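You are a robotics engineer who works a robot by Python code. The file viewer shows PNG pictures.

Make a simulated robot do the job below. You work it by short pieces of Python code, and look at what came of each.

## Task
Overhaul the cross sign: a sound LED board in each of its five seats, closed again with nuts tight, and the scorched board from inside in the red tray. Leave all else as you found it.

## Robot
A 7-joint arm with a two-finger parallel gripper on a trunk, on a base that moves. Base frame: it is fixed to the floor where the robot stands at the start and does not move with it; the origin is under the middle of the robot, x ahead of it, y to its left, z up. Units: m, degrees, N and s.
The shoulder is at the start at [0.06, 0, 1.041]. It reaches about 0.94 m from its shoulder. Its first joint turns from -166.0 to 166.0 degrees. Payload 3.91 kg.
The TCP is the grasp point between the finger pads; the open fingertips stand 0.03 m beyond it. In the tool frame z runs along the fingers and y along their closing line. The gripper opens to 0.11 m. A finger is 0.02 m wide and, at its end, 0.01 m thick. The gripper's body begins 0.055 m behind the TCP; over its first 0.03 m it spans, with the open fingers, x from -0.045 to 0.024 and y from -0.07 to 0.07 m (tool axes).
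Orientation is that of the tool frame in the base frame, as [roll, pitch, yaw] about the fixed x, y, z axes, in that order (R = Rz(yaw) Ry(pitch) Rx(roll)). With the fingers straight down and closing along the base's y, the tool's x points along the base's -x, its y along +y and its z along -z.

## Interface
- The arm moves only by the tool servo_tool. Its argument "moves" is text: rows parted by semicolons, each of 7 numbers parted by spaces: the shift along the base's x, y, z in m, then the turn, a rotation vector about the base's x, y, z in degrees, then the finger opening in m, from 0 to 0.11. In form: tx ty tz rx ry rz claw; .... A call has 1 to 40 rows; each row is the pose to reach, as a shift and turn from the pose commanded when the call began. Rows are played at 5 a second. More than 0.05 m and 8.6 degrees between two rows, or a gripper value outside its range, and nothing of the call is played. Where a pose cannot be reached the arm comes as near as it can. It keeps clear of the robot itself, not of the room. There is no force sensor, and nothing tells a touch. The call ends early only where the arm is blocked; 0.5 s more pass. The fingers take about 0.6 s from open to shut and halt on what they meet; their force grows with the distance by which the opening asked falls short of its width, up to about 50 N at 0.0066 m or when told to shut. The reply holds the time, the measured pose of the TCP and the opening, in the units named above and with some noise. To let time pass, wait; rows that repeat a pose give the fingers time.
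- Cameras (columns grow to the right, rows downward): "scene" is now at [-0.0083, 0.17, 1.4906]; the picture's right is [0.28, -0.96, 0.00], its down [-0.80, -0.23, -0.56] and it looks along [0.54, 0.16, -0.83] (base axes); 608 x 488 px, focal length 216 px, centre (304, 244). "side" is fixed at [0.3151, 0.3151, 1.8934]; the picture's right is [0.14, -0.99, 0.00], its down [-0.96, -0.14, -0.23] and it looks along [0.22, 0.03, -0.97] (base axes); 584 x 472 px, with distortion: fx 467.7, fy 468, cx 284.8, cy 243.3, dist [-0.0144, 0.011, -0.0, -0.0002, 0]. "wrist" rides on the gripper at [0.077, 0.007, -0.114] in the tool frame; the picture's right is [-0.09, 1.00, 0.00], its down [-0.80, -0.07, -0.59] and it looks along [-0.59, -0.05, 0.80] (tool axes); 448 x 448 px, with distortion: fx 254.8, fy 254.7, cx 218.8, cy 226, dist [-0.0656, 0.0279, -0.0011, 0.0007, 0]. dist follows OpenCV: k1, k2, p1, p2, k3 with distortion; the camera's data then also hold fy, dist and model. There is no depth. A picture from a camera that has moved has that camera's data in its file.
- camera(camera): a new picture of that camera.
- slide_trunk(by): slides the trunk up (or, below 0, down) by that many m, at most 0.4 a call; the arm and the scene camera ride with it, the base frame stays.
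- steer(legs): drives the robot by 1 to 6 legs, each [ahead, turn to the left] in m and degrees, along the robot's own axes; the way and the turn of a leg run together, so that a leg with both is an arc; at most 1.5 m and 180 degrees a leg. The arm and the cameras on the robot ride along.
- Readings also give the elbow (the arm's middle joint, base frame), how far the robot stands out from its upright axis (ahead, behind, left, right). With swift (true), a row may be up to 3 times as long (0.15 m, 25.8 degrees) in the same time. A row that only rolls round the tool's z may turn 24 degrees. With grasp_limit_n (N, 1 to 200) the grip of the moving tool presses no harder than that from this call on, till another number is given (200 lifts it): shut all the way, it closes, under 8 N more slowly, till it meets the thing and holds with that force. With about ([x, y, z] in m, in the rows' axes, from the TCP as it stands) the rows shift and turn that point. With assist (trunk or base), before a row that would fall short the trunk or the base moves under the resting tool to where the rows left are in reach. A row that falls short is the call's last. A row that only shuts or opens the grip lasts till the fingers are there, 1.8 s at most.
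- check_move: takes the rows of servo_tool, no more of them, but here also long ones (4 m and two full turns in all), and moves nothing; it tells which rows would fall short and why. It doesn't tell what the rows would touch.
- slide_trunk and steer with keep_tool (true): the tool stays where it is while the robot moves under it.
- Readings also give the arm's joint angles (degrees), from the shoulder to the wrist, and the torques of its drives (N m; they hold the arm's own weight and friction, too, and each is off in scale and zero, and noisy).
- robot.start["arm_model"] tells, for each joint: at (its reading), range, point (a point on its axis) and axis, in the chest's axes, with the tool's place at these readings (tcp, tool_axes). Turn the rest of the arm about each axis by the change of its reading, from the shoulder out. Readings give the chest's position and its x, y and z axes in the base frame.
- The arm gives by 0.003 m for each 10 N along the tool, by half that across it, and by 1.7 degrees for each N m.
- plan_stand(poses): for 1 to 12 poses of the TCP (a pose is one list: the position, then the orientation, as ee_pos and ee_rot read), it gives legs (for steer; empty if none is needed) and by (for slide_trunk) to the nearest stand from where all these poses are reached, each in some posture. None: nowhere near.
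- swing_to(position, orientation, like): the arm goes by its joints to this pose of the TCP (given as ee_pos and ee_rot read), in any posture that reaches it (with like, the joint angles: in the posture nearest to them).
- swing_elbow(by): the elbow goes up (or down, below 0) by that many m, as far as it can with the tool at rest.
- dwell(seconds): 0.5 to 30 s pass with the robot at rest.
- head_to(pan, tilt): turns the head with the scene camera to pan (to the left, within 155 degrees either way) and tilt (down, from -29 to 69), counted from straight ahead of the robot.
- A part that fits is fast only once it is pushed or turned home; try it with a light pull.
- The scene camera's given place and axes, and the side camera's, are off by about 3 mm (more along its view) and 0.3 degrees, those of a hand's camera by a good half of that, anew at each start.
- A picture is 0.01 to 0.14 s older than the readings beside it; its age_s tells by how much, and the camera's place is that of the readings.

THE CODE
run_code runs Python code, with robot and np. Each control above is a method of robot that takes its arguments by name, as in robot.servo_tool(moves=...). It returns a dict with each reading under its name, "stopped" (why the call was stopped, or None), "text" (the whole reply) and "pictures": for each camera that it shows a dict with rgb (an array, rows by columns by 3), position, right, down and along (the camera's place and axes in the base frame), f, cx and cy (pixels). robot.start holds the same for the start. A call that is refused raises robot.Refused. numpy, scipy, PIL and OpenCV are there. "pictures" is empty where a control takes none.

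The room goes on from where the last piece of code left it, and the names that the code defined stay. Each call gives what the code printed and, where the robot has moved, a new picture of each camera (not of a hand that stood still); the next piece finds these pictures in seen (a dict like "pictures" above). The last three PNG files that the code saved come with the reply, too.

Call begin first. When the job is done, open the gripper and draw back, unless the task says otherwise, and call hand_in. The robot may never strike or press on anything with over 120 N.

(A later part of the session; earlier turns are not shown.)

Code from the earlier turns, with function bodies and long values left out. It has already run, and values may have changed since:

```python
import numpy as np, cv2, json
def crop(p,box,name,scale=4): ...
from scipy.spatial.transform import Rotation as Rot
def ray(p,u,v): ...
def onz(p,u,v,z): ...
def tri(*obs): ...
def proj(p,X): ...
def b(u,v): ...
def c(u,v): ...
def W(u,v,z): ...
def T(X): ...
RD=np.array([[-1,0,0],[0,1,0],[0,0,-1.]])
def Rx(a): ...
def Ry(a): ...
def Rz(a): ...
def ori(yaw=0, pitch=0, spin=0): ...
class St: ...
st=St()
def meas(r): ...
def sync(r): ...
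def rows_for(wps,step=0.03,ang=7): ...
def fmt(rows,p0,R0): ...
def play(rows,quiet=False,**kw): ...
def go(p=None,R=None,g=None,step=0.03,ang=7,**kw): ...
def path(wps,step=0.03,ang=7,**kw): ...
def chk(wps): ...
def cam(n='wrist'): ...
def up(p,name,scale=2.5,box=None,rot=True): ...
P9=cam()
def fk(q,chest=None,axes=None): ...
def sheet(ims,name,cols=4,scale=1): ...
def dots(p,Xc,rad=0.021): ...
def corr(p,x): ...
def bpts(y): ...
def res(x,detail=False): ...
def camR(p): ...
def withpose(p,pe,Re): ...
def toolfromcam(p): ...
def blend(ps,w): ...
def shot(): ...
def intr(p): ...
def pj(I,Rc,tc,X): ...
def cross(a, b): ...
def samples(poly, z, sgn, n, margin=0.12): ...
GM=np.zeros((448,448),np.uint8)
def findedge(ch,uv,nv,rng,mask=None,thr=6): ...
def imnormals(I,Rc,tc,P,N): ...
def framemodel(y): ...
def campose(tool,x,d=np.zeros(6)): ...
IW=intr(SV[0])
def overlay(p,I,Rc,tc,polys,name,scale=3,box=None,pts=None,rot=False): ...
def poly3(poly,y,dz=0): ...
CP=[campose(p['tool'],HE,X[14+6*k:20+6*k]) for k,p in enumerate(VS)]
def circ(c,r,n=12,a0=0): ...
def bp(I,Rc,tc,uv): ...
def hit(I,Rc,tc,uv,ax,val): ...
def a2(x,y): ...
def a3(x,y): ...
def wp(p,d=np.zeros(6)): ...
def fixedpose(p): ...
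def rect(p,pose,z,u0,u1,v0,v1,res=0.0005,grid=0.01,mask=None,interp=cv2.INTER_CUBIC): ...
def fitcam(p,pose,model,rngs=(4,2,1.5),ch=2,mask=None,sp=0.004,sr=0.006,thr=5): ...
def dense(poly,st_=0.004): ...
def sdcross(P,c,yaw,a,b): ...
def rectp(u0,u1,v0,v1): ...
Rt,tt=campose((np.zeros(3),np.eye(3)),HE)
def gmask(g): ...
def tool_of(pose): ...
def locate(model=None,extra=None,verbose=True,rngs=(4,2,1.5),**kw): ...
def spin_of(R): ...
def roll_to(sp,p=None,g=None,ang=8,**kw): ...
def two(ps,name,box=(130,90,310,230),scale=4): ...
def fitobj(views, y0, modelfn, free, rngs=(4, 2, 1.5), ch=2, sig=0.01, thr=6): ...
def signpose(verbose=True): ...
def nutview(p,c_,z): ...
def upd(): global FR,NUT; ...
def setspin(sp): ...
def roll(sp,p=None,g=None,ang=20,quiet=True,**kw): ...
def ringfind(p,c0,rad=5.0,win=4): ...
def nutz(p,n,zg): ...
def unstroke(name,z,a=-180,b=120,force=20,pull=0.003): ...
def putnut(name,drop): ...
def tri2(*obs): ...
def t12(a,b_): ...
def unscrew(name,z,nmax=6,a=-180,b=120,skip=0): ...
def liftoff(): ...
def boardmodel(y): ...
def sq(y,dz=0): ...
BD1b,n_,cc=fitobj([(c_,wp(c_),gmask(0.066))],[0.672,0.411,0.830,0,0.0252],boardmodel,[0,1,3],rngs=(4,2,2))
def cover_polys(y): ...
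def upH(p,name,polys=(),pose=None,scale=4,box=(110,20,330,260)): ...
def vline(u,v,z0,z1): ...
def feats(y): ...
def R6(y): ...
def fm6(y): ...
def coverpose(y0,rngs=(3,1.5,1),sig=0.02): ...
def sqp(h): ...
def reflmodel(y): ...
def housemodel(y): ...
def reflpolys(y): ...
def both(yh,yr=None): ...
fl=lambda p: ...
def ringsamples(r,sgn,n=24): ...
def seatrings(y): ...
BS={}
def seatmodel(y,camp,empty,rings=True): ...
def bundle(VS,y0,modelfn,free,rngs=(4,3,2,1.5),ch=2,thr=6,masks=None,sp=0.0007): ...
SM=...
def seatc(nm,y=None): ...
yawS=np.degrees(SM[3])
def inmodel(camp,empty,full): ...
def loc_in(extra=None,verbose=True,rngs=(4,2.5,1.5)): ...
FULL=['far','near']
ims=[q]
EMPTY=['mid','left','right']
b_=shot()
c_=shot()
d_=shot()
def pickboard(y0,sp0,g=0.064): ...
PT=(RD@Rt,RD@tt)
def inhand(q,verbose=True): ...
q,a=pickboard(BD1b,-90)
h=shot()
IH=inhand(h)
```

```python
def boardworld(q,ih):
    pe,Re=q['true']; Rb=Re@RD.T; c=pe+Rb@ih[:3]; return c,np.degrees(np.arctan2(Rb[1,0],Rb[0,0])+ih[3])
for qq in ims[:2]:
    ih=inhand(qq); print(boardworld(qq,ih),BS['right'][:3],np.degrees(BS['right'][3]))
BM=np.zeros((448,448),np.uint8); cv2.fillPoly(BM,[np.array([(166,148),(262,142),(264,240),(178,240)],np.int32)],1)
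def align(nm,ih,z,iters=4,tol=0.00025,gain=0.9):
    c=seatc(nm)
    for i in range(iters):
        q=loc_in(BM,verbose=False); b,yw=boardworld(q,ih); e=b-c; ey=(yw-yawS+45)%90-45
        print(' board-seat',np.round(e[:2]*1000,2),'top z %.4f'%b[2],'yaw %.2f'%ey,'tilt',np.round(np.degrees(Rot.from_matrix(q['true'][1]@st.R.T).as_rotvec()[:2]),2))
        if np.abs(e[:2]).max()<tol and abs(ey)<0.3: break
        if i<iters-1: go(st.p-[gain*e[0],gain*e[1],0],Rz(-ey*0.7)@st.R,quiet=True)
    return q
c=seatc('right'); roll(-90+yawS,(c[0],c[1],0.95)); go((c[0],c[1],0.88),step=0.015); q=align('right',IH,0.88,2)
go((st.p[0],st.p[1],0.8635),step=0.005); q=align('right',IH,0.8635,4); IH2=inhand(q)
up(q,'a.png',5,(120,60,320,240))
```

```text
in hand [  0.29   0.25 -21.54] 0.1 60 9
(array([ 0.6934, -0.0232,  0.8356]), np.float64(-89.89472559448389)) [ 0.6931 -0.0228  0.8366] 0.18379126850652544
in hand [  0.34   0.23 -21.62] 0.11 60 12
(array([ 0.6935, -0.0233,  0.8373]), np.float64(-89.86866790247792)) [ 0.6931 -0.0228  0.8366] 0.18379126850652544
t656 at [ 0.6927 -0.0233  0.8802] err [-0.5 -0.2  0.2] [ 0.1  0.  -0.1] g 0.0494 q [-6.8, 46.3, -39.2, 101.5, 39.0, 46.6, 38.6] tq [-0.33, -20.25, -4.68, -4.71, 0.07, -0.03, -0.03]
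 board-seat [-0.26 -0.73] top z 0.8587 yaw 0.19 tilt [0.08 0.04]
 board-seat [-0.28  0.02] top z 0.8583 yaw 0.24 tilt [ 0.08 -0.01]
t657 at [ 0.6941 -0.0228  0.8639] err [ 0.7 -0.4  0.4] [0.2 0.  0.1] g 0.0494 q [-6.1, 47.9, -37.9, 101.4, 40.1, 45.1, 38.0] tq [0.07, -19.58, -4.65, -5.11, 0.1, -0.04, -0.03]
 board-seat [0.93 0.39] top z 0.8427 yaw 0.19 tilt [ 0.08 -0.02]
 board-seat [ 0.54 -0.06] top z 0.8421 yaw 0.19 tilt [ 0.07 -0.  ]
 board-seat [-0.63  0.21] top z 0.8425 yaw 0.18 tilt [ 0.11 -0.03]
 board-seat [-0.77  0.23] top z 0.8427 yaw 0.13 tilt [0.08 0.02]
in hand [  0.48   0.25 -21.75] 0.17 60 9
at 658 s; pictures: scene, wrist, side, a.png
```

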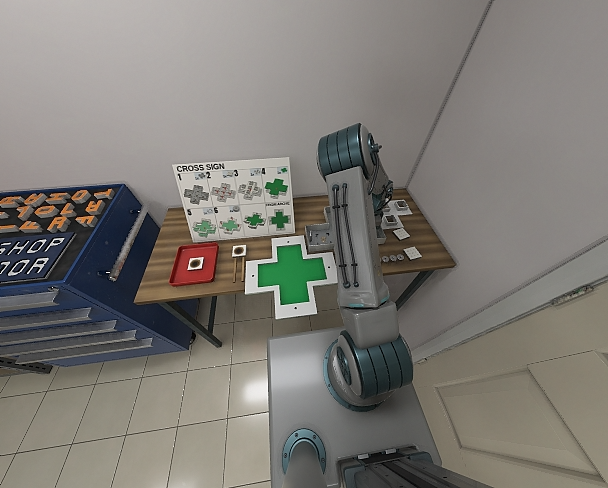

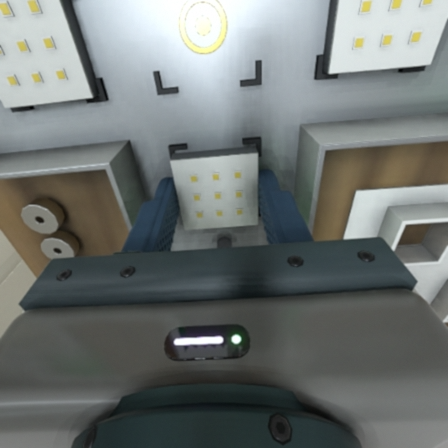

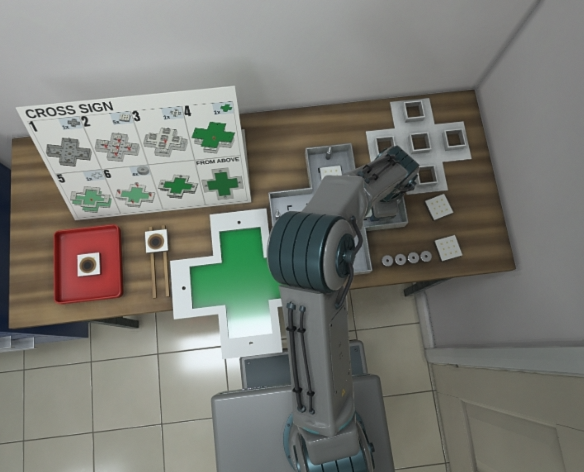

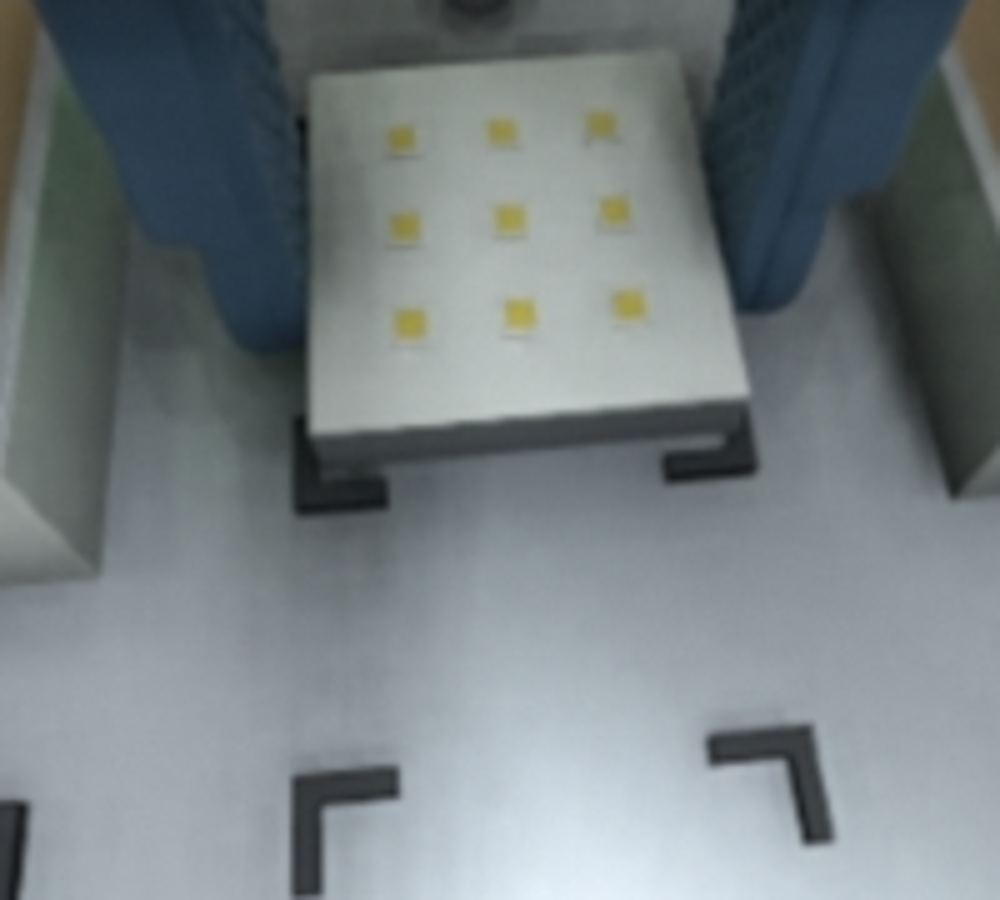

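```python
def descend(nm,ih,zend,dz=0.0008,gain=0.5,nmax=14):
    c=seatc(nm)
    for i in range(nmax):
        q=loc_in(BM,verbose=False); b,yw=boardworld(q,ih); e=b-c; ey=(yw-yawS+45)%90-45
        lag=q['true'][0][2]-st.p[2]
        print(' cmd z %.4f'%st.p[2],'board-seat',np.round(e[:2]*1000,2),'top z %.4f'%b[2],'lag %.1f'%(lag*1000),'yaw %.2f'%ey,st.last['joint torques'][1:4])
        if st.p[2]<=zend+1e-6: break
        step=dz if (np.abs(e[:2]).max()<0.0005 or b[2]>0.841 or b[2]<0.8385) else 0
        if lag>0.0018 and b[2]>0.838: step=-0.001
        g_=gain if b[2]>0.8385 else 0.2
        go(st.p-[g_*e[0],g_*e[1],min(step,st.p[2]-zend)],Rz(-ey*0.4)@st.R,quiet=True)
    return q,b
q,b=descend('right',IH2,0.8565)
up(q,'a.png',5,(120,60,320,240))
```

```text
cmd z 0.8635 board-seat [-0.76 -0.18] top z 0.8422 lag 0.5 yaw -0.08 [-19.43, -5.22, -4.68]
 cmd z 0.8627 board-seat [-0.77 -0.09] top z 0.8421 lag 1.2 yaw -0.53 [-19.37, -4.71, -5.09]
 cmd z 0.8619 board-seat [ 0.36 -0.  ] top z 0.8409 lag 0.8 yaw -0.41 [-20.62, -4.79, -4.94]
 cmd z 0.8611 board-seat [ 0.46 -0.19] top z 0.8407 lag 1.4 yaw -0.01 [-20.5, -4.89, -4.61]
 cmd z 0.8603 board-seat [-0.28  0.  ] top z 0.8396 lag 1.0 yaw -0.01 [-19.76, -4.77, -4.74]
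 cmd z 0.8595 board-seat [-0.43 -0.01] top z 0.8394 lag 1.6 yaw -0.01 [-19.34, -4.63, -5.03]
 cmd z 0.8587 board-seat [-0.43  0.02] top z 0.8379 lag 0.9 yaw -0.02 [-19.92, -4.83, -4.85]
 cmd z 0.8579 board-seat [ 0.42 -0.27] top z 0.8370 lag 0.8 yaw -0.03 [-19.94, -4.68, -5.02]
 cmd z 0.8571 board-seat [ 0.43 -0.28] top z 0.8365 lag 1.2 yaw -0.04 [-20.07, -4.61, -4.8]
 cmd z 0.8565 board-seat [-0.22 -0.04] top z 0.8354 lag 0.6 yaw 0.00 [-19.72, -4.28, -3.92]
at 662 s; pictures: scene, wrist, side, a.png
```

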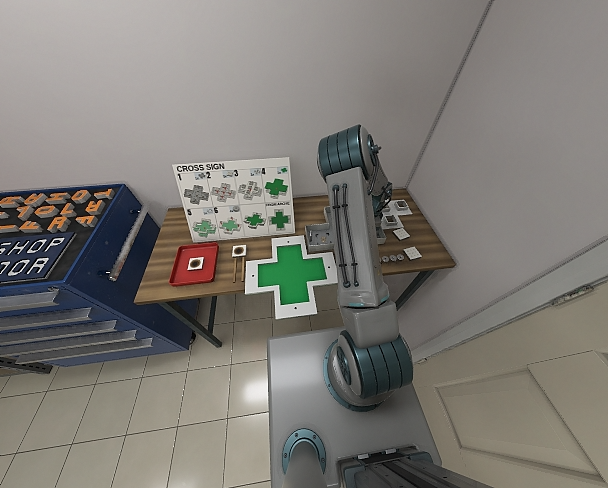

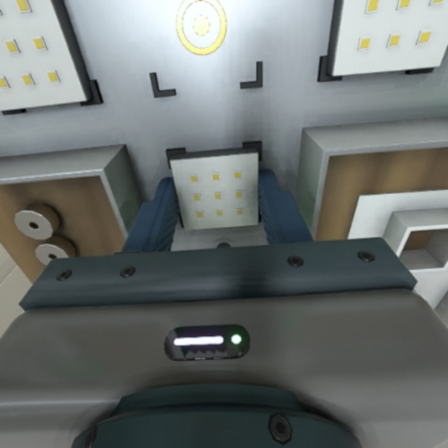

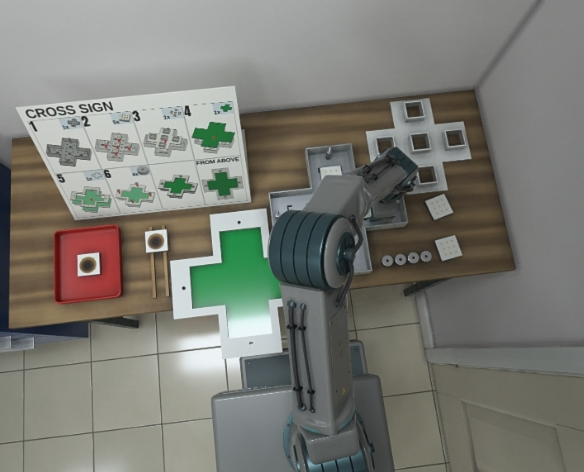

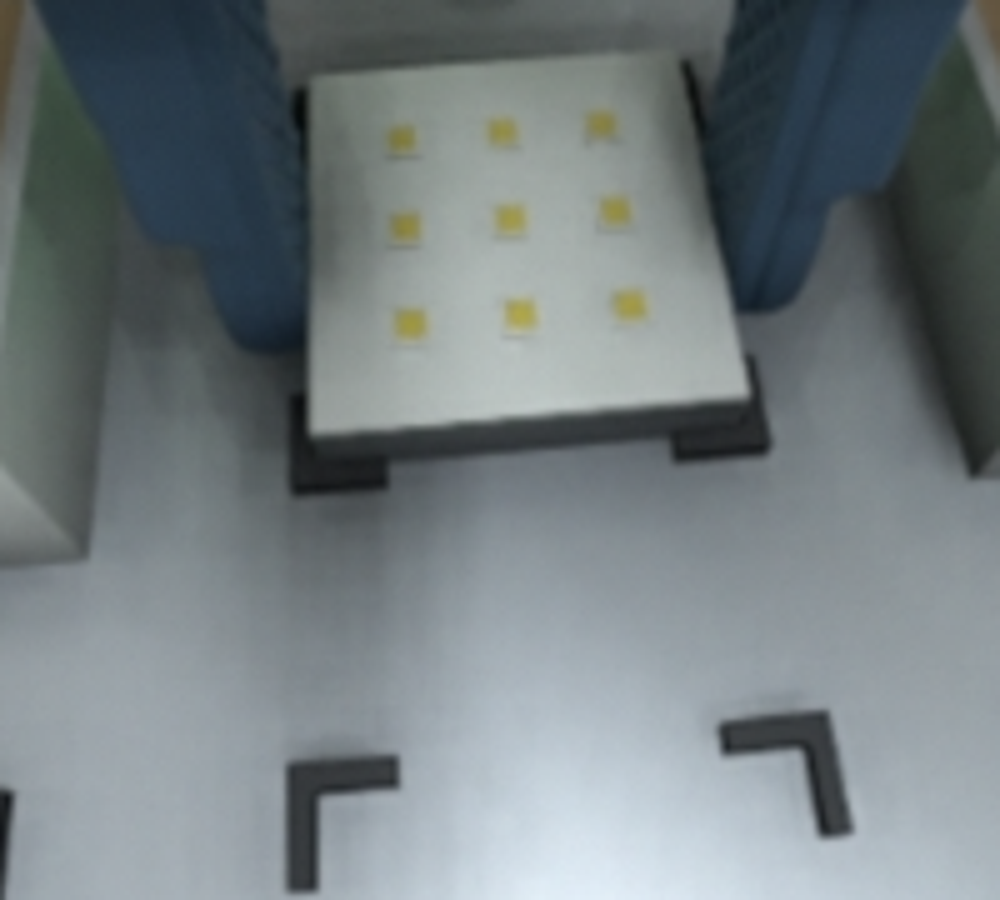

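```python
def release_board(nm,ih):
    go(st.p-[0,0,0.0025],step=0.001); q=loc_in(BM); print('pressed',boardworld(q,ih))
    go(st.p+[0,0,0.0025],quiet=True); go(g=0.058); go(st.p+[0,0,0.03],step=0.006,quiet=True); q=loc_in(verbose=False)
    c=seatc(nm); y,n_,c_=fitobj([(q,q['pose'],gmask(0.058))],[c[0],c[1],0.836,SM[3],0.025],boardmodel,[0,1,2,3],rngs=(3,1.5),ch=0)
    print('seated',np.round((y[:3]-c)*1000,2),np.degrees(y[3]),n_,c_); y[2]=0.8362; BS[nm]=y; EMPTY.remove(nm); FULL.append(nm)
    go((st.p[0],st.p[1],0.95),step=0.02,quiet=True); return q
q=release_board('right',IH2)
BD2,n_,c_=fitobj([(P9,CP[-1],GM)],[0.6755,-0.180,0.830,np.radians(18),0.0251],boardmodel,[0,1,3],rngs=(7,4,2)); print(BD2*1000,np.degrees(BD2[3]),n_,c_)
BD3,n_,c_=fitobj([(P9,CP[-1],GM)],[0.575,-0.182,0.830,np.radians(10),0.0251],boardmodel,[0,1,3],rngs=(7,4,2)); print(BD3*1000,np.degrees(BD3[3]),n_,c_)
roll(0,(0.66,-0.17,0.97),g=0.064); w=shot()
overlay(w,IW,*wp(w),[sq(BD2),sq(BD3)],'b.png',3,(0,0,448,250),rot=True); up(q,'a.png',3,(0,0,448,250))
```

```text
t663 at [ 0.6946 -0.0214  0.8558] err [1.3 1.1 1.8] [ 0.  -0.2  0.1] g 0.0494 q [-5.7, 48.4, -37.3, 101.7, 40.6, 44.2, 37.6] tq [0.03, -17.09, -3.85, -3.97, -0.03, 0.08, 0.06]
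true-cmd [-0.61 -0.34  3.19] [-0.02 -0.06 -0.11] meas-cmd [1.32 1.13 1.8 ] n 95 cost 45
pressed (array([ 0.693 , -0.0234,  0.8354]), np.float64(-89.73287157293007))
t664 at [ 0.6947 -0.0213  0.8556] err [ 1.3  1.2 -0.9] [ 0.  -0.1  0.1] g 0.0577 q [-5.7, 48.3, -37.3, 101.7, 40.5, 44.2, 37.6] tq [-0.13, -19.34, -4.86, -4.95, 0.03, 0.06, 0.01]
seated [-0.19 -0.13 11.  ] 0.30198772796961915 36 3.2000996259981305
[ 676.6274 -181.6848  830.      282.8228   25.1   ] 16.204550374681425 36 28.62283221026091
[ 575.5027 -184.5303  830.      164.4539   25.1   ] 9.422516918020852 25 5.579427881555377
at 669 s; pictures: scene, wrist, side, b.png, a.png
```

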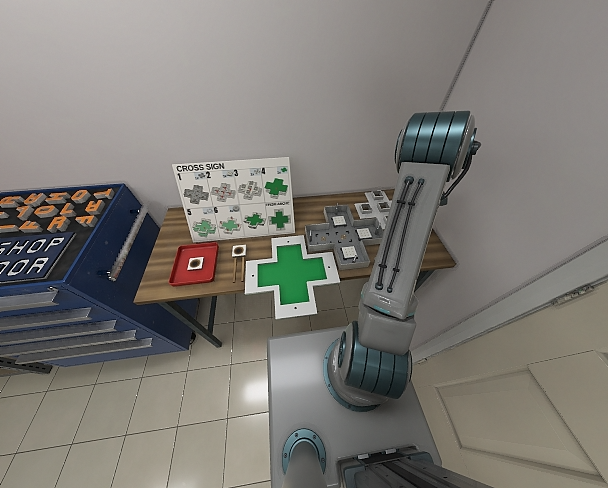

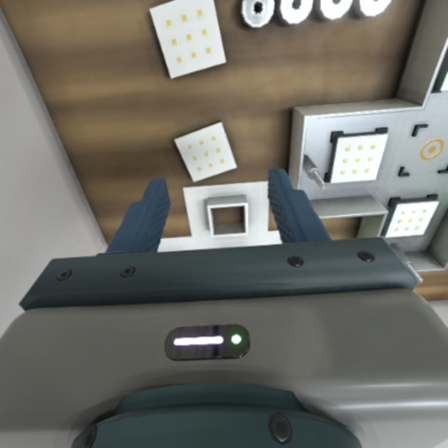

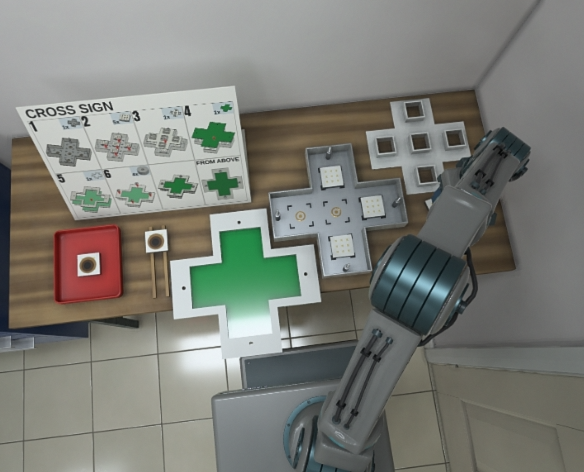

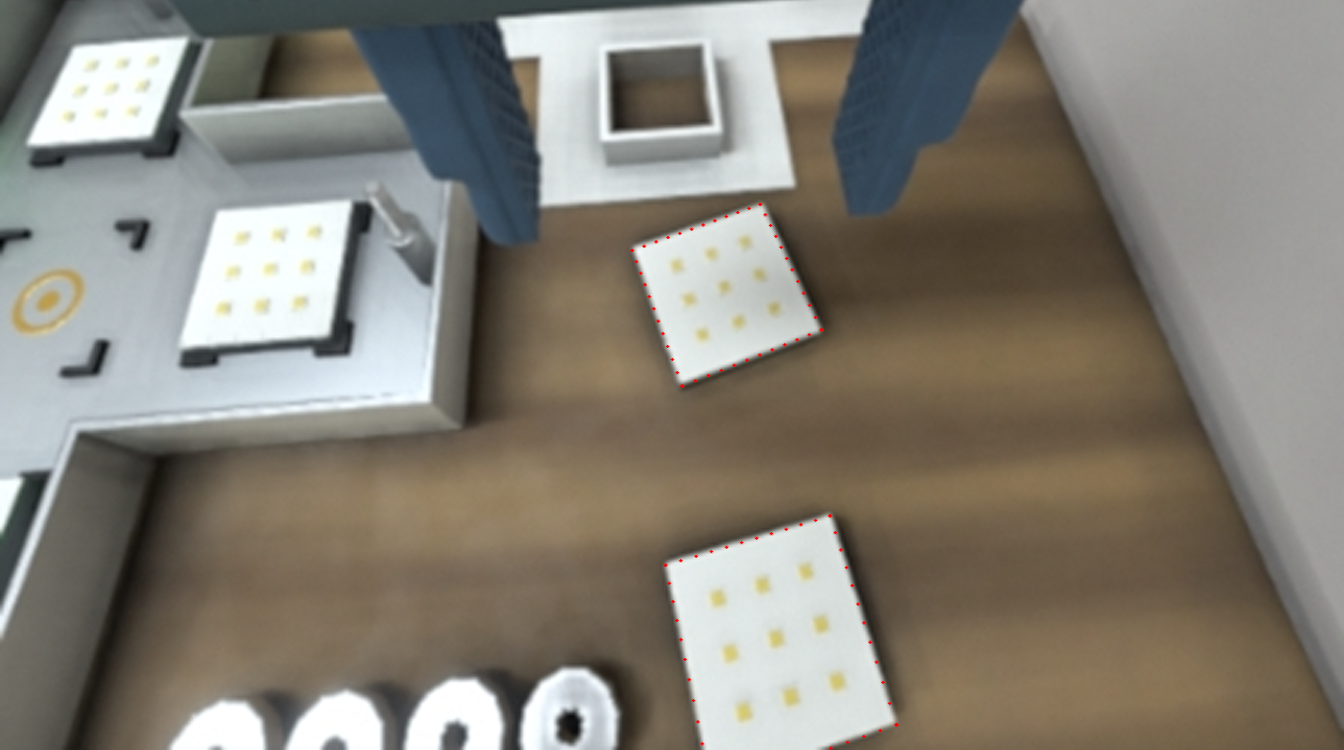

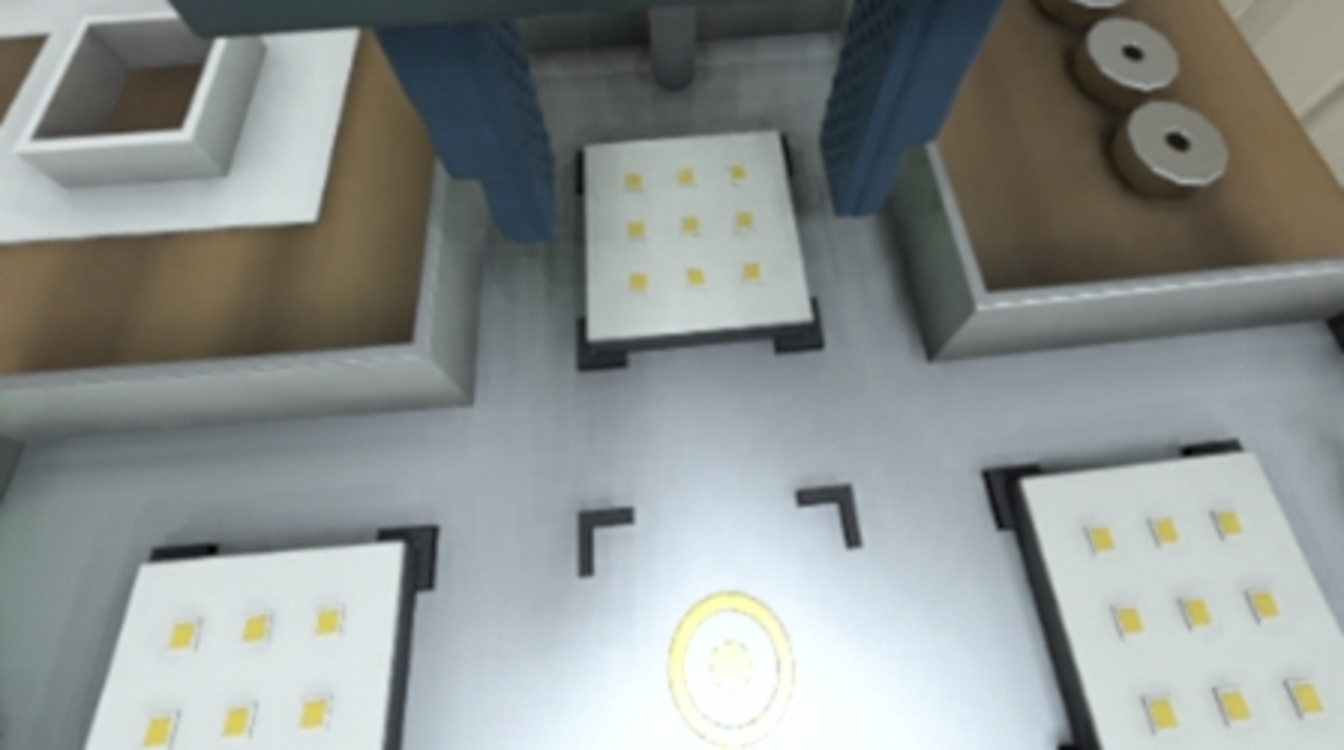

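```python
q,a=pickboard(BD2,0); h=shot(); IH=inhand(h)
c=seatc('mid'); roll(-90+yawS,(c[0],c[1],0.95)); go((c[0],c[1],0.88),step=0.015); q=align('mid',IH,0.88,2)
go((st.p[0],st.p[1],0.8645),step=0.005); q=loc_in(BM); IH2=inhand(q)
up(q,'a.png',3,(0,0,448,250))
```

```text
board [ 675.7233 -180.7511  830.      264.5805   25.1   ] 15.159347300079032 36 9.212686696415227 [0.2726 0.1691 0.7064]
t673 at [ 0.6751 -0.1806  0.8522] err [-0.4  0.3  0.2] [ 0.2 -0.3  0.4] g 0.0635 q [25.9, 50.0, -16.2, 87.6, 18.1, 44.9, -64.6] tq [0.11, -22.88, -2.03, -5.49, 0.09, -0.09, -0.04]
t675 at [ 0.6754 -0.1807  0.8519] err [-0.1  0.3 -0.1] [-0.1 -0.1 -0.1] g 0.0497 q [25.7, 50.0, -16.4, 87.7, 18.0, 44.7, -64.1] tq [-0.55, -22.62, -2.14, -5.59, 0.06, -0.02, 0.05]
in hand [ -0.15   0.23 -21.39] -0.16 44 26
t682 at [0.695  0.0616 0.8805] err [ 2.2 -0.7  0.5] [-0.   0.   0.1] g 0.0496 q [-17.2, 43.6, -39.1, 106.5, 38.8, 44.0, 46.6] tq [0.16, -18.73, -4.49, -4.57, 0.12, -0.07, -0.03]
 board-seat [ 1.28 -1.38] top z 0.8601 yaw -0.14 tilt [-0.01 -0.06]
 board-seat [-0.49 -0.22] top z 0.8591 yaw -0.13 tilt [-0.03 -0.12]
t684 at [0.6905 0.0641 0.8646] err [-1.1  0.5  0.1] [ 0.  -0.1  0. ] g 0.0496 q [-16.5, 44.7, -37.7, 107.4, 40.1, 41.9, 45.7] tq [0.32, -18.24, -4.29, -4.46, 0.14, -0.08, -0.04]
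true-cmd [-0.97 -0.79  0.55] [-0.   -0.11 -0.07] meas-cmd [-1.12  0.52  0.1 ] n 128 cost 56
in hand [  0.36   0.23 -21.25] 0.01 60 7
at 684 s; pictures: scene, wrist, side, a.png
```

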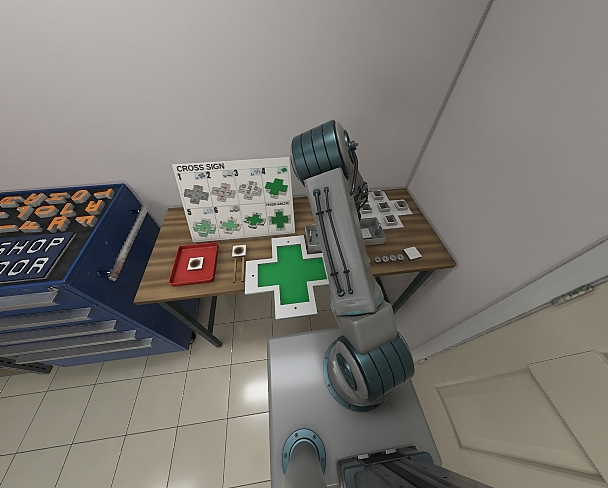

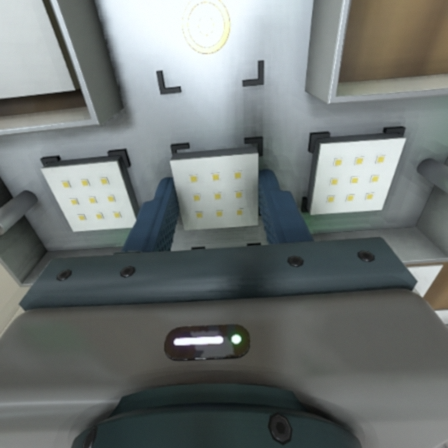

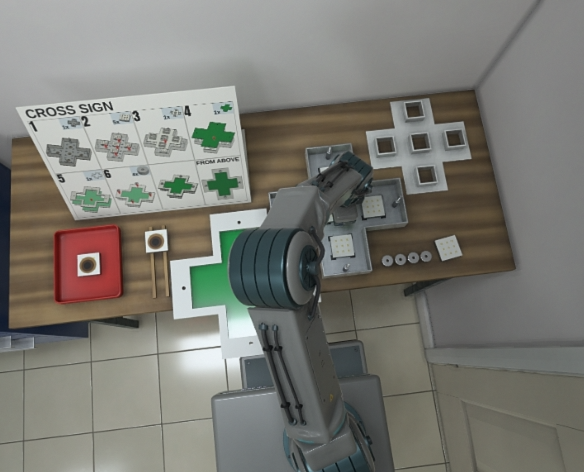

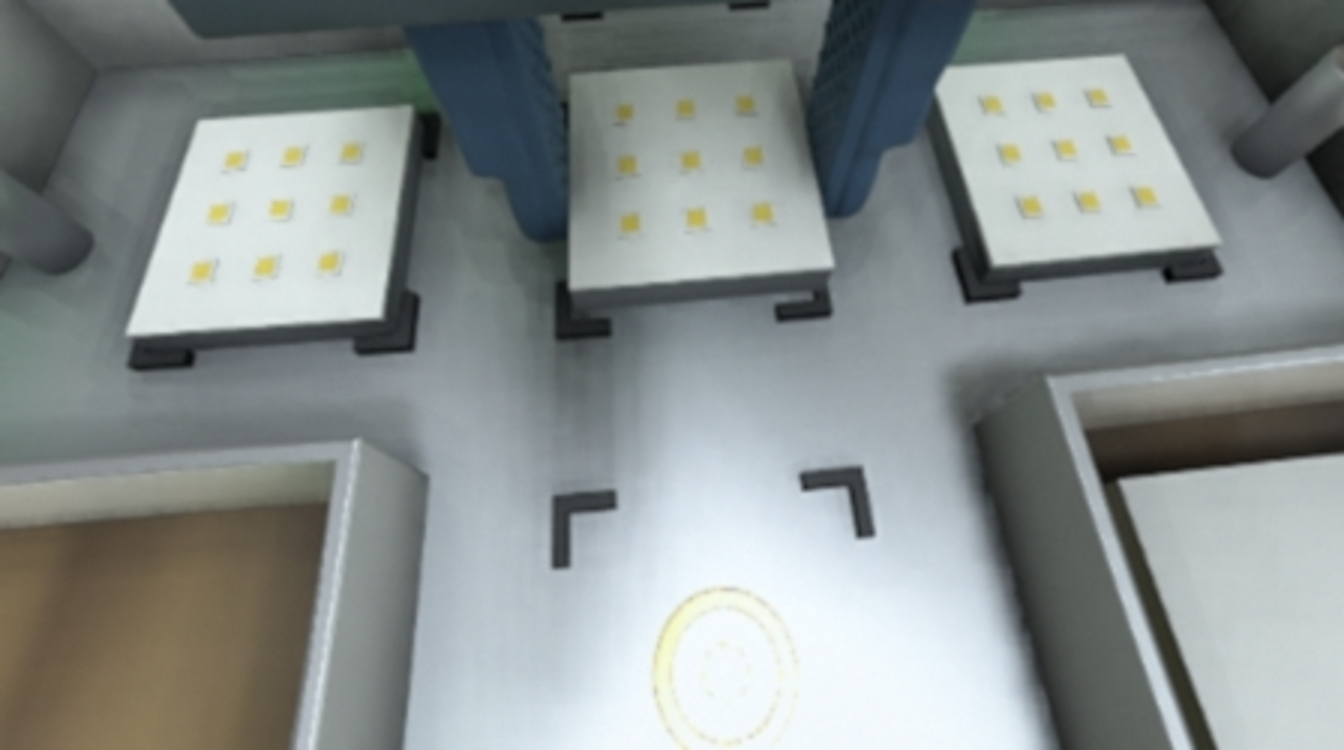

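```python
q,b=descend('mid',IH2,0.8562,nmax=18)
if b[2]<0.837: q2=release_board('mid',IH2); up(q2,'b.png',3,(0,0,448,250))
up(q,'a.png',4,(120,60,320,240))
```

```text
cmd z 0.8645 board-seat [-1.87  0.09] top z 0.8438 lag 0.5 yaw 0.04 [-18.24, -4.29, -4.46]
 cmd z 0.8637 board-seat [-0.67  0.05] top z 0.8431 lag 0.7 yaw 0.06 [-18.35, -4.25, -4.91]
 cmd z 0.8629 board-seat [-0.59  0.08] top z 0.8428 lag 1.2 yaw 0.06 [-18.37, -4.29, -4.66]
 cmd z 0.8621 board-seat [-0.66  0.17] top z 0.8416 lag 0.8 yaw 0.06 [-18.9, -4.59, -4.83]
 cmd z 0.8613 board-seat [ 0.51 -0.01] top z 0.8413 lag 1.2 yaw 0.07 [-18.76, -4.52, -4.63]
 cmd z 0.8605 board-seat [ 0.5  -0.81] top z 0.8401 lag 0.9 yaw 0.04 [-19.08, -4.45, -4.84]
 cmd z 0.8605 board-seat [ 0.64 -0.99] top z 0.8399 lag 0.7 yaw 0.04 [-19.12, -4.73, -4.61]
 cmd z 0.8605 board-seat [-0.05 -0.23] top z 0.8396 lag 0.3 yaw 0.06 [-19.43, -4.67, -4.54]
 cmd z 0.8597 board-seat [-0.15  0.22] top z 0.8396 lag 1.2 yaw 0.06 [-19.19, -4.63, -4.82]
 cmd z 0.8589 board-seat [-0.1  0.2] top z 0.8396 lag 2.0 yaw 0.06 [-18.43, -4.36, -4.71]
 cmd z 0.8599 board-seat [-0.06  0.29] top z 0.8394 lag 0.8 yaw 0.06 [-18.82, -4.66, -4.64]
 cmd z 0.8591 board-seat [-0.09  0.34] top z 0.8384 lag 0.6 yaw 0.06 [-19.01, -4.63, -4.84]
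 cmd z 0.8583 board-seat [0.05 0.21] top z 0.8374 lag 0.3 yaw 0.05 [-18.78, -4.43, -4.67]
 cmd z 0.8575 board-seat [0.17 0.22] top z 0.8369 lag 0.7 yaw 0.05 [-18.91, -4.52, -4.53]
 cmd z 0.8567 board-seat [0.2  0.21] top z 0.8363 lag 0.9 yaw 0.04 [-18.8, -4.37, -4.7]
 cmd z 0.8562 board-seat [0.28 0.21] top z 0.8356 lag 0.7 yaw 0.05 [-19.2, -4.53, -4.53]
t690 at [0.6941 0.065  0.8553] err [1.3 1.2 1.6] [-0.1  0.1  0.2] g 0.0495 q [-15.9, 45.9, -37.0, 106.7, 40.6, 41.5, 45.7] tq [-0.3, -17.12, -4.26, -5.09, 0.47, -0.56, 0.27]
true-cmd [-0.45 -1.49  2.9 ] [-0.04 -0.06  0.19] meas-cmd [1.25 1.16 1.6 ] n 125 cost 54
pressed (array([0.6926, 0.062 , 0.8353]), np.float64(-89.75375238064117))
t691 at [0.6938 0.0637 0.8563] err [ 1.  -0.1  0.1] [-0.1  0.1  0.3] g 0.0576 q [-15.9, 45.9, -37.1, 106.6, 40.6, 41.6, 45.7] tq [-0.05, -18.77, -4.69, -4.37, 0.15, -0.07, 0.04]
seated [-0.16 -0.05 11.15] 0.25971361089510375 36 2.4619451275573416
at 694 s; pictures: scene, wrist, side, b.png, a.png
```

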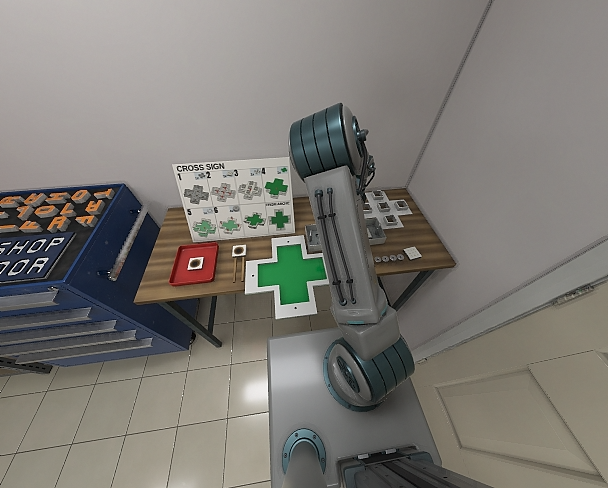

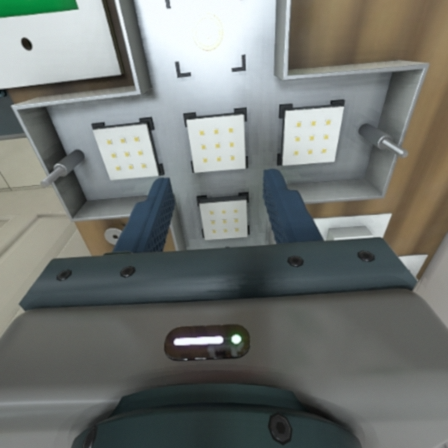

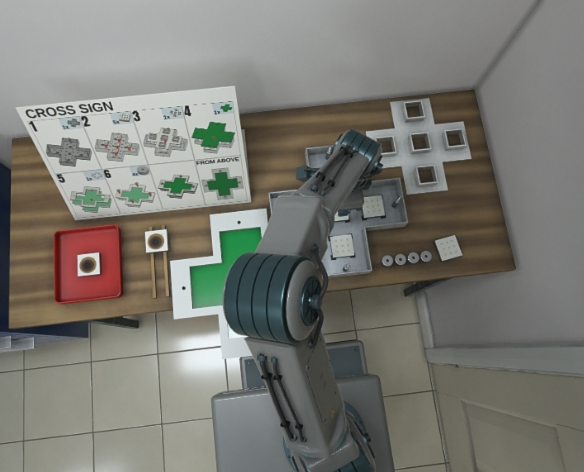

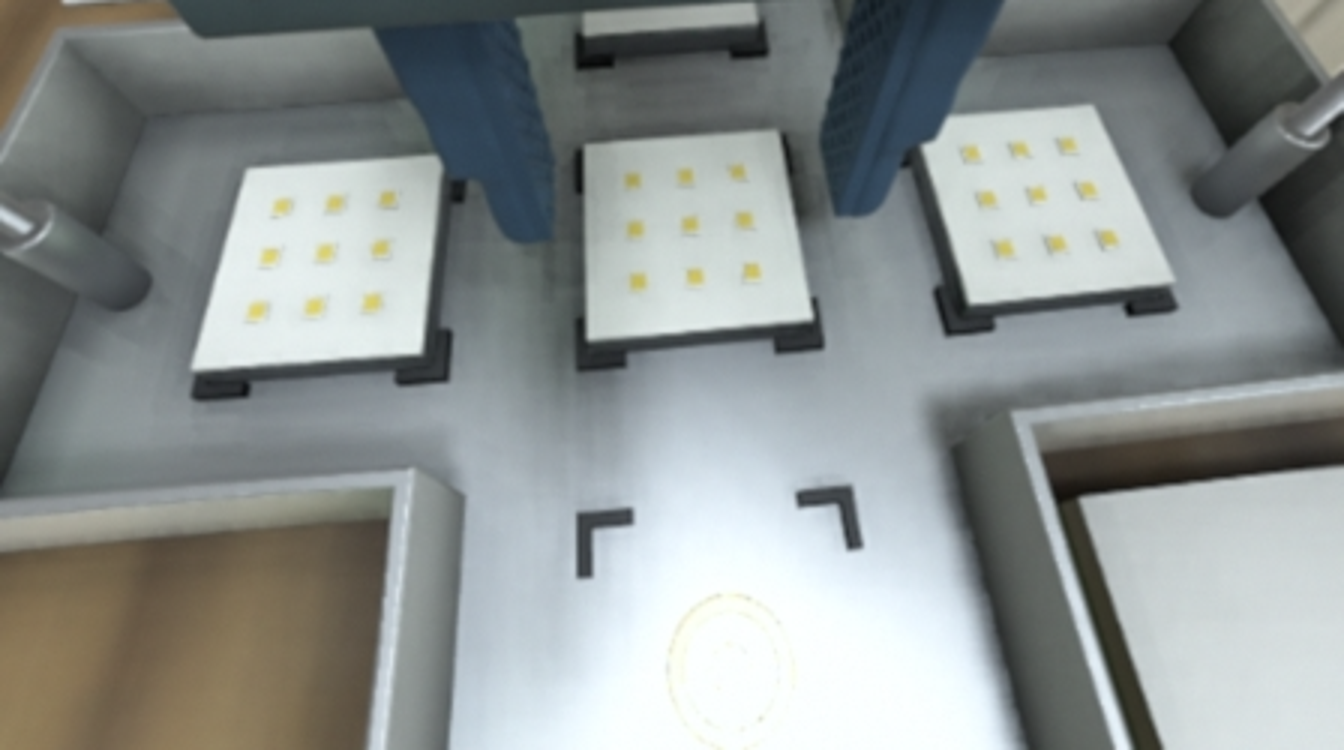

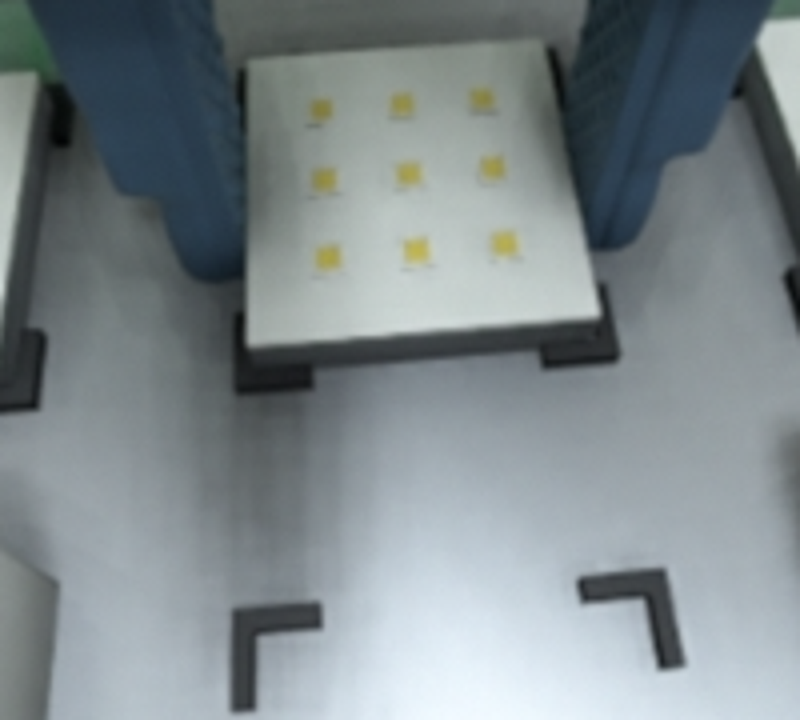

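```python
q,a=pickboard(BD3,-90); h=shot(); IH=inhand(h)
c=seatc('left'); roll(90+yawS,(c[0],c[1],0.95)); go((c[0],c[1],0.88),step=0.015); q=align('left',IH,0.88,2)
go((st.p[0],st.p[1],0.8645),step=0.005); q=loc_in(BM); IH2=inhand(q)
up(q,'a.png',3,(0,0,448,250))
```

```text
board [ 575.5107 -184.5229  830.      161.1563   25.1   ] 9.23357613435292 36 3.3317368543629526 [0.3733 0.3975 0.5029]
t699 at [ 0.5757 -0.1854  0.8523] err [ 0.6 -0.5  0.3] [0.2 0.  0.1] g 0.0637 q [18.1, 46.5, -34.7, 104.7, 38.8, 41.4, 6.4] tq [0.1, -19.51, -4.29, -4.72, 0.11, -0.07, -0.03]
t701 at [ 0.576  -0.1857  0.8526] err [ 0.8 -0.8  0.6] [0.2 0.  0.1] g 0.0496 q [18.1, 46.6, -34.7, 104.6, 38.8, 41.5, 6.5] tq [-0.02, -19.03, -4.31, -4.92, 0.05, 0.05, 0.01]
in hand [ -2.02   0.26 -21.64] -0.06 60 32
t710 at [0.6946 0.1477 0.8801] err [2.2 0.  0.1] [-0.1 -0.1 -0.2] g 0.0495 q [2.2, 35.7, 0.1, 108.8, -0.2, 35.4, -91.7] tq [-0.24, -19.41, -0.04, -5.47, 0.01, 0.06, -0.02]
 board-seat [ 0.81 -2.88] top z 0.8583 yaw -0.21 tilt [-0.09 -0.04]
 board-seat [-0.44 -0.29] top z 0.8587 yaw 0.07 tilt [-0.06 -0.05]
t712 at [0.6931 0.1516 0.8639] err [ 1.5  1.3 -0.6] [-0.1 -0.   0.2] g 0.0495 q [2.0, 37.4, 0.3, 109.1, -0.4, 33.5, -91.6] tq [-0.06, -19.45, 0.13, -5.22, 0.0, -0.07, 0.01]
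true-cmd [ 0.85 -0.48  0.17] [-0.12  0.02  0.13] meas-cmd [ 1.49  1.33 -0.6 ] n 75 cost 44
in hand [ -2.02   0.32 -22.1 ] 0.08 53 34
at 712 s; pictures: scene, wrist, side, a.png
```

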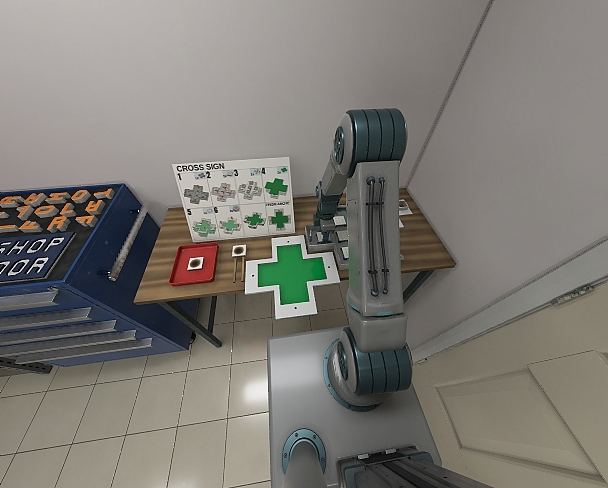

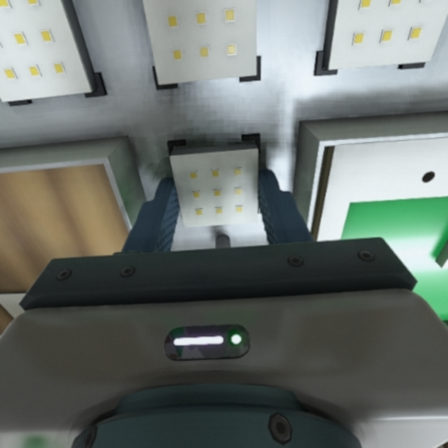

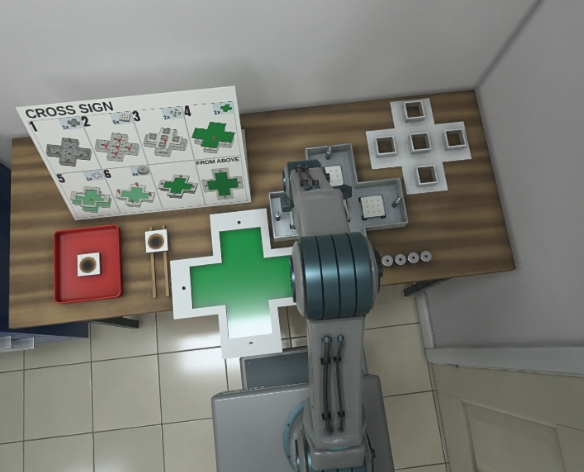

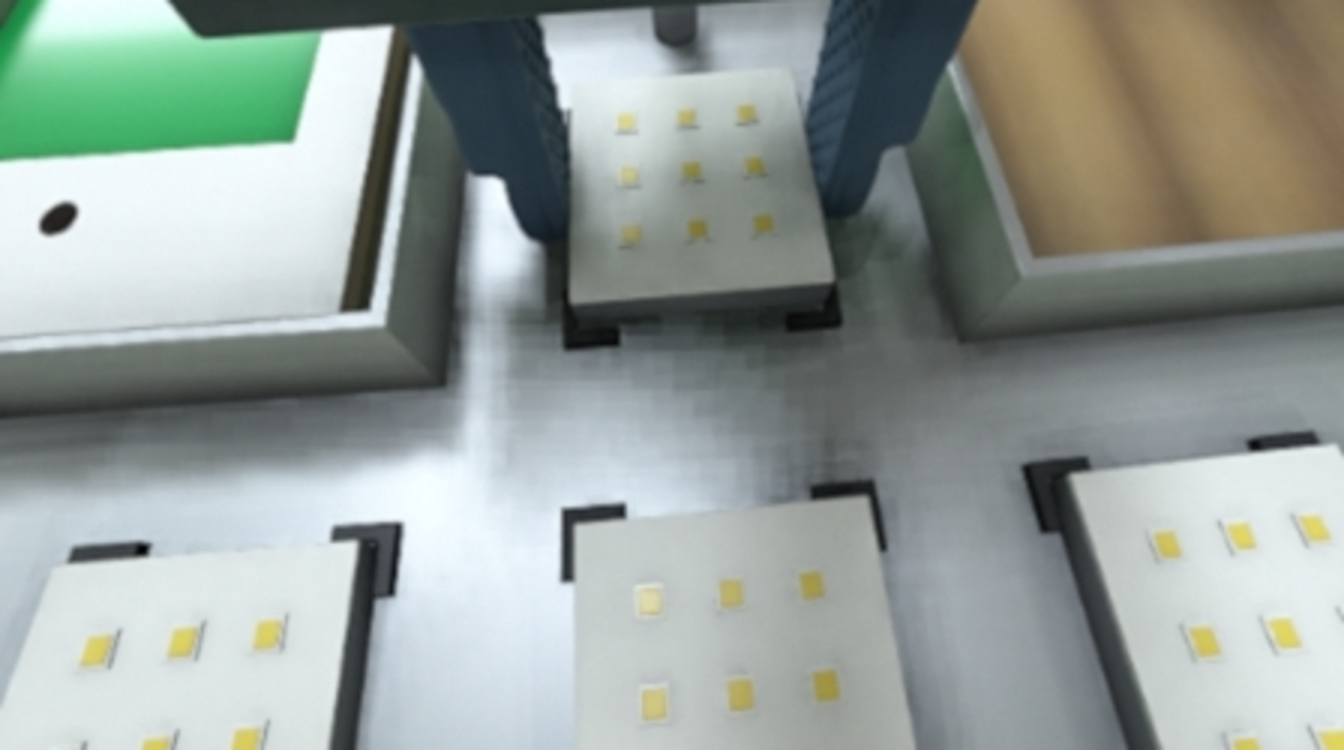

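```python
BM=np.zeros((448,448),np.uint8); cv2.fillPoly(BM,[np.array([(166,146),(262,140),(264,240),(178,240)],np.int32)],1)
q,b=descend('left',IH,0.8565,nmax=20)
if b[2]<0.837: q2=release_board('left',IH); up(q2,'b.png',3,(0,0,448,250))
up(q,'a.png',4,(120,60,320,240))
```

```text
cmd z 0.8645 board-seat [-0.12  0.05] top z 0.8430 lag 0.2 yaw 0.21 [-19.45, 0.13, -5.22]
 cmd z 0.8637 board-seat [0.18 0.06] top z 0.8430 lag 1.0 yaw 0.22 [-18.89, 0.14, -5.21]
 cmd z 0.8629 board-seat [0.22 0.12] top z 0.8418 lag 0.6 yaw -0.06 [-18.97, -0.17, -5.14]
 cmd z 0.8621 board-seat [0.14 0.09] top z 0.8413 lag 0.8 yaw -0.23 [-19.52, 0.06, -5.01]
 cmd z 0.8613 board-seat [0.11 0.14] top z 0.8400 lag 0.3 yaw -0.25 [-19.16, 0.05, -5.17]
 cmd z 0.8605 board-seat [ 0.21 -0.74] top z 0.8396 lag 0.7 yaw 0.17 [-18.93, 0.28, -5.21]
 cmd z 0.8605 board-seat [-0.57  0.34] top z 0.8393 lag 0.4 yaw 0.22 [-18.62, 0.06, -5.06]
 cmd z 0.8605 board-seat [-0.5   0.29] top z 0.8389 lag 0.1 yaw 0.22 [-18.93, 0.11, -5.07]
 cmd z 0.8597 board-seat [-0.52 -0.63] top z 0.8387 lag 0.6 yaw -0.27 [-18.42, -0.07, -5.08]
 cmd z 0.8597 board-seat [-0.43 -0.28] top z 0.8384 lag 0.3 yaw -0.25 [-18.99, 0.17, -5.22]
 cmd z 0.8589 board-seat [0.06 0.22] top z 0.8383 lag 1.0 yaw -0.22 [-19.28, 0.38, -5.36]
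 cmd z 0.8581 board-seat [0.56 0.27] top z 0.8368 lag 0.3 yaw 0.21 [-18.78, 0.1, -5.23]
 cmd z 0.8573 board-seat [ 0.14 -0.1 ] top z 0.8358 lag 0.1 yaw 0.23 [-19.52, 0.8, -5.16]
 cmd z 0.8565 board-seat [ 0.02 -0.18] top z 0.8358 lag 0.9 yaw 0.24 [-18.9, 0.66, -5.69]
t718 at [0.6925 0.1512 0.8577] err [0.5 0.9 3.7] [-0.1 -0.   0.4] g 0.0495 q [2.0, 38.3, 0.3, 109.0, -0.6, 32.7, -91.4] tq [-0.26, -15.36, 0.57, -4.16, 0.07, -0.53, 0.0]
true-cmd [ 0.64 -0.76  3.37] [-0.17 -0.04  0.21] meas-cmd [0.52 0.86 3.7 ] n 69 cost 43
pressed (array([0.6924, 0.1475, 0.8357]), np.float64(90.48737888277286))
t720 at [0.6927 0.1514 0.8576] err [0.7 1.  1.1] [-0.1 -0.   0.4] g 0.0576 q [2.0, 38.2, 0.3, 109.1, -0.6, 32.7, -91.4] tq [0.3, -18.8, 0.3, -4.89, 0.07, -0.02, -0.05]
seated [-0.09  0.02 10.7 ] 0.5672231741237028 27 9.066169302821633
at 722 s; pictures: scene, wrist, side, b.png, a.png
```

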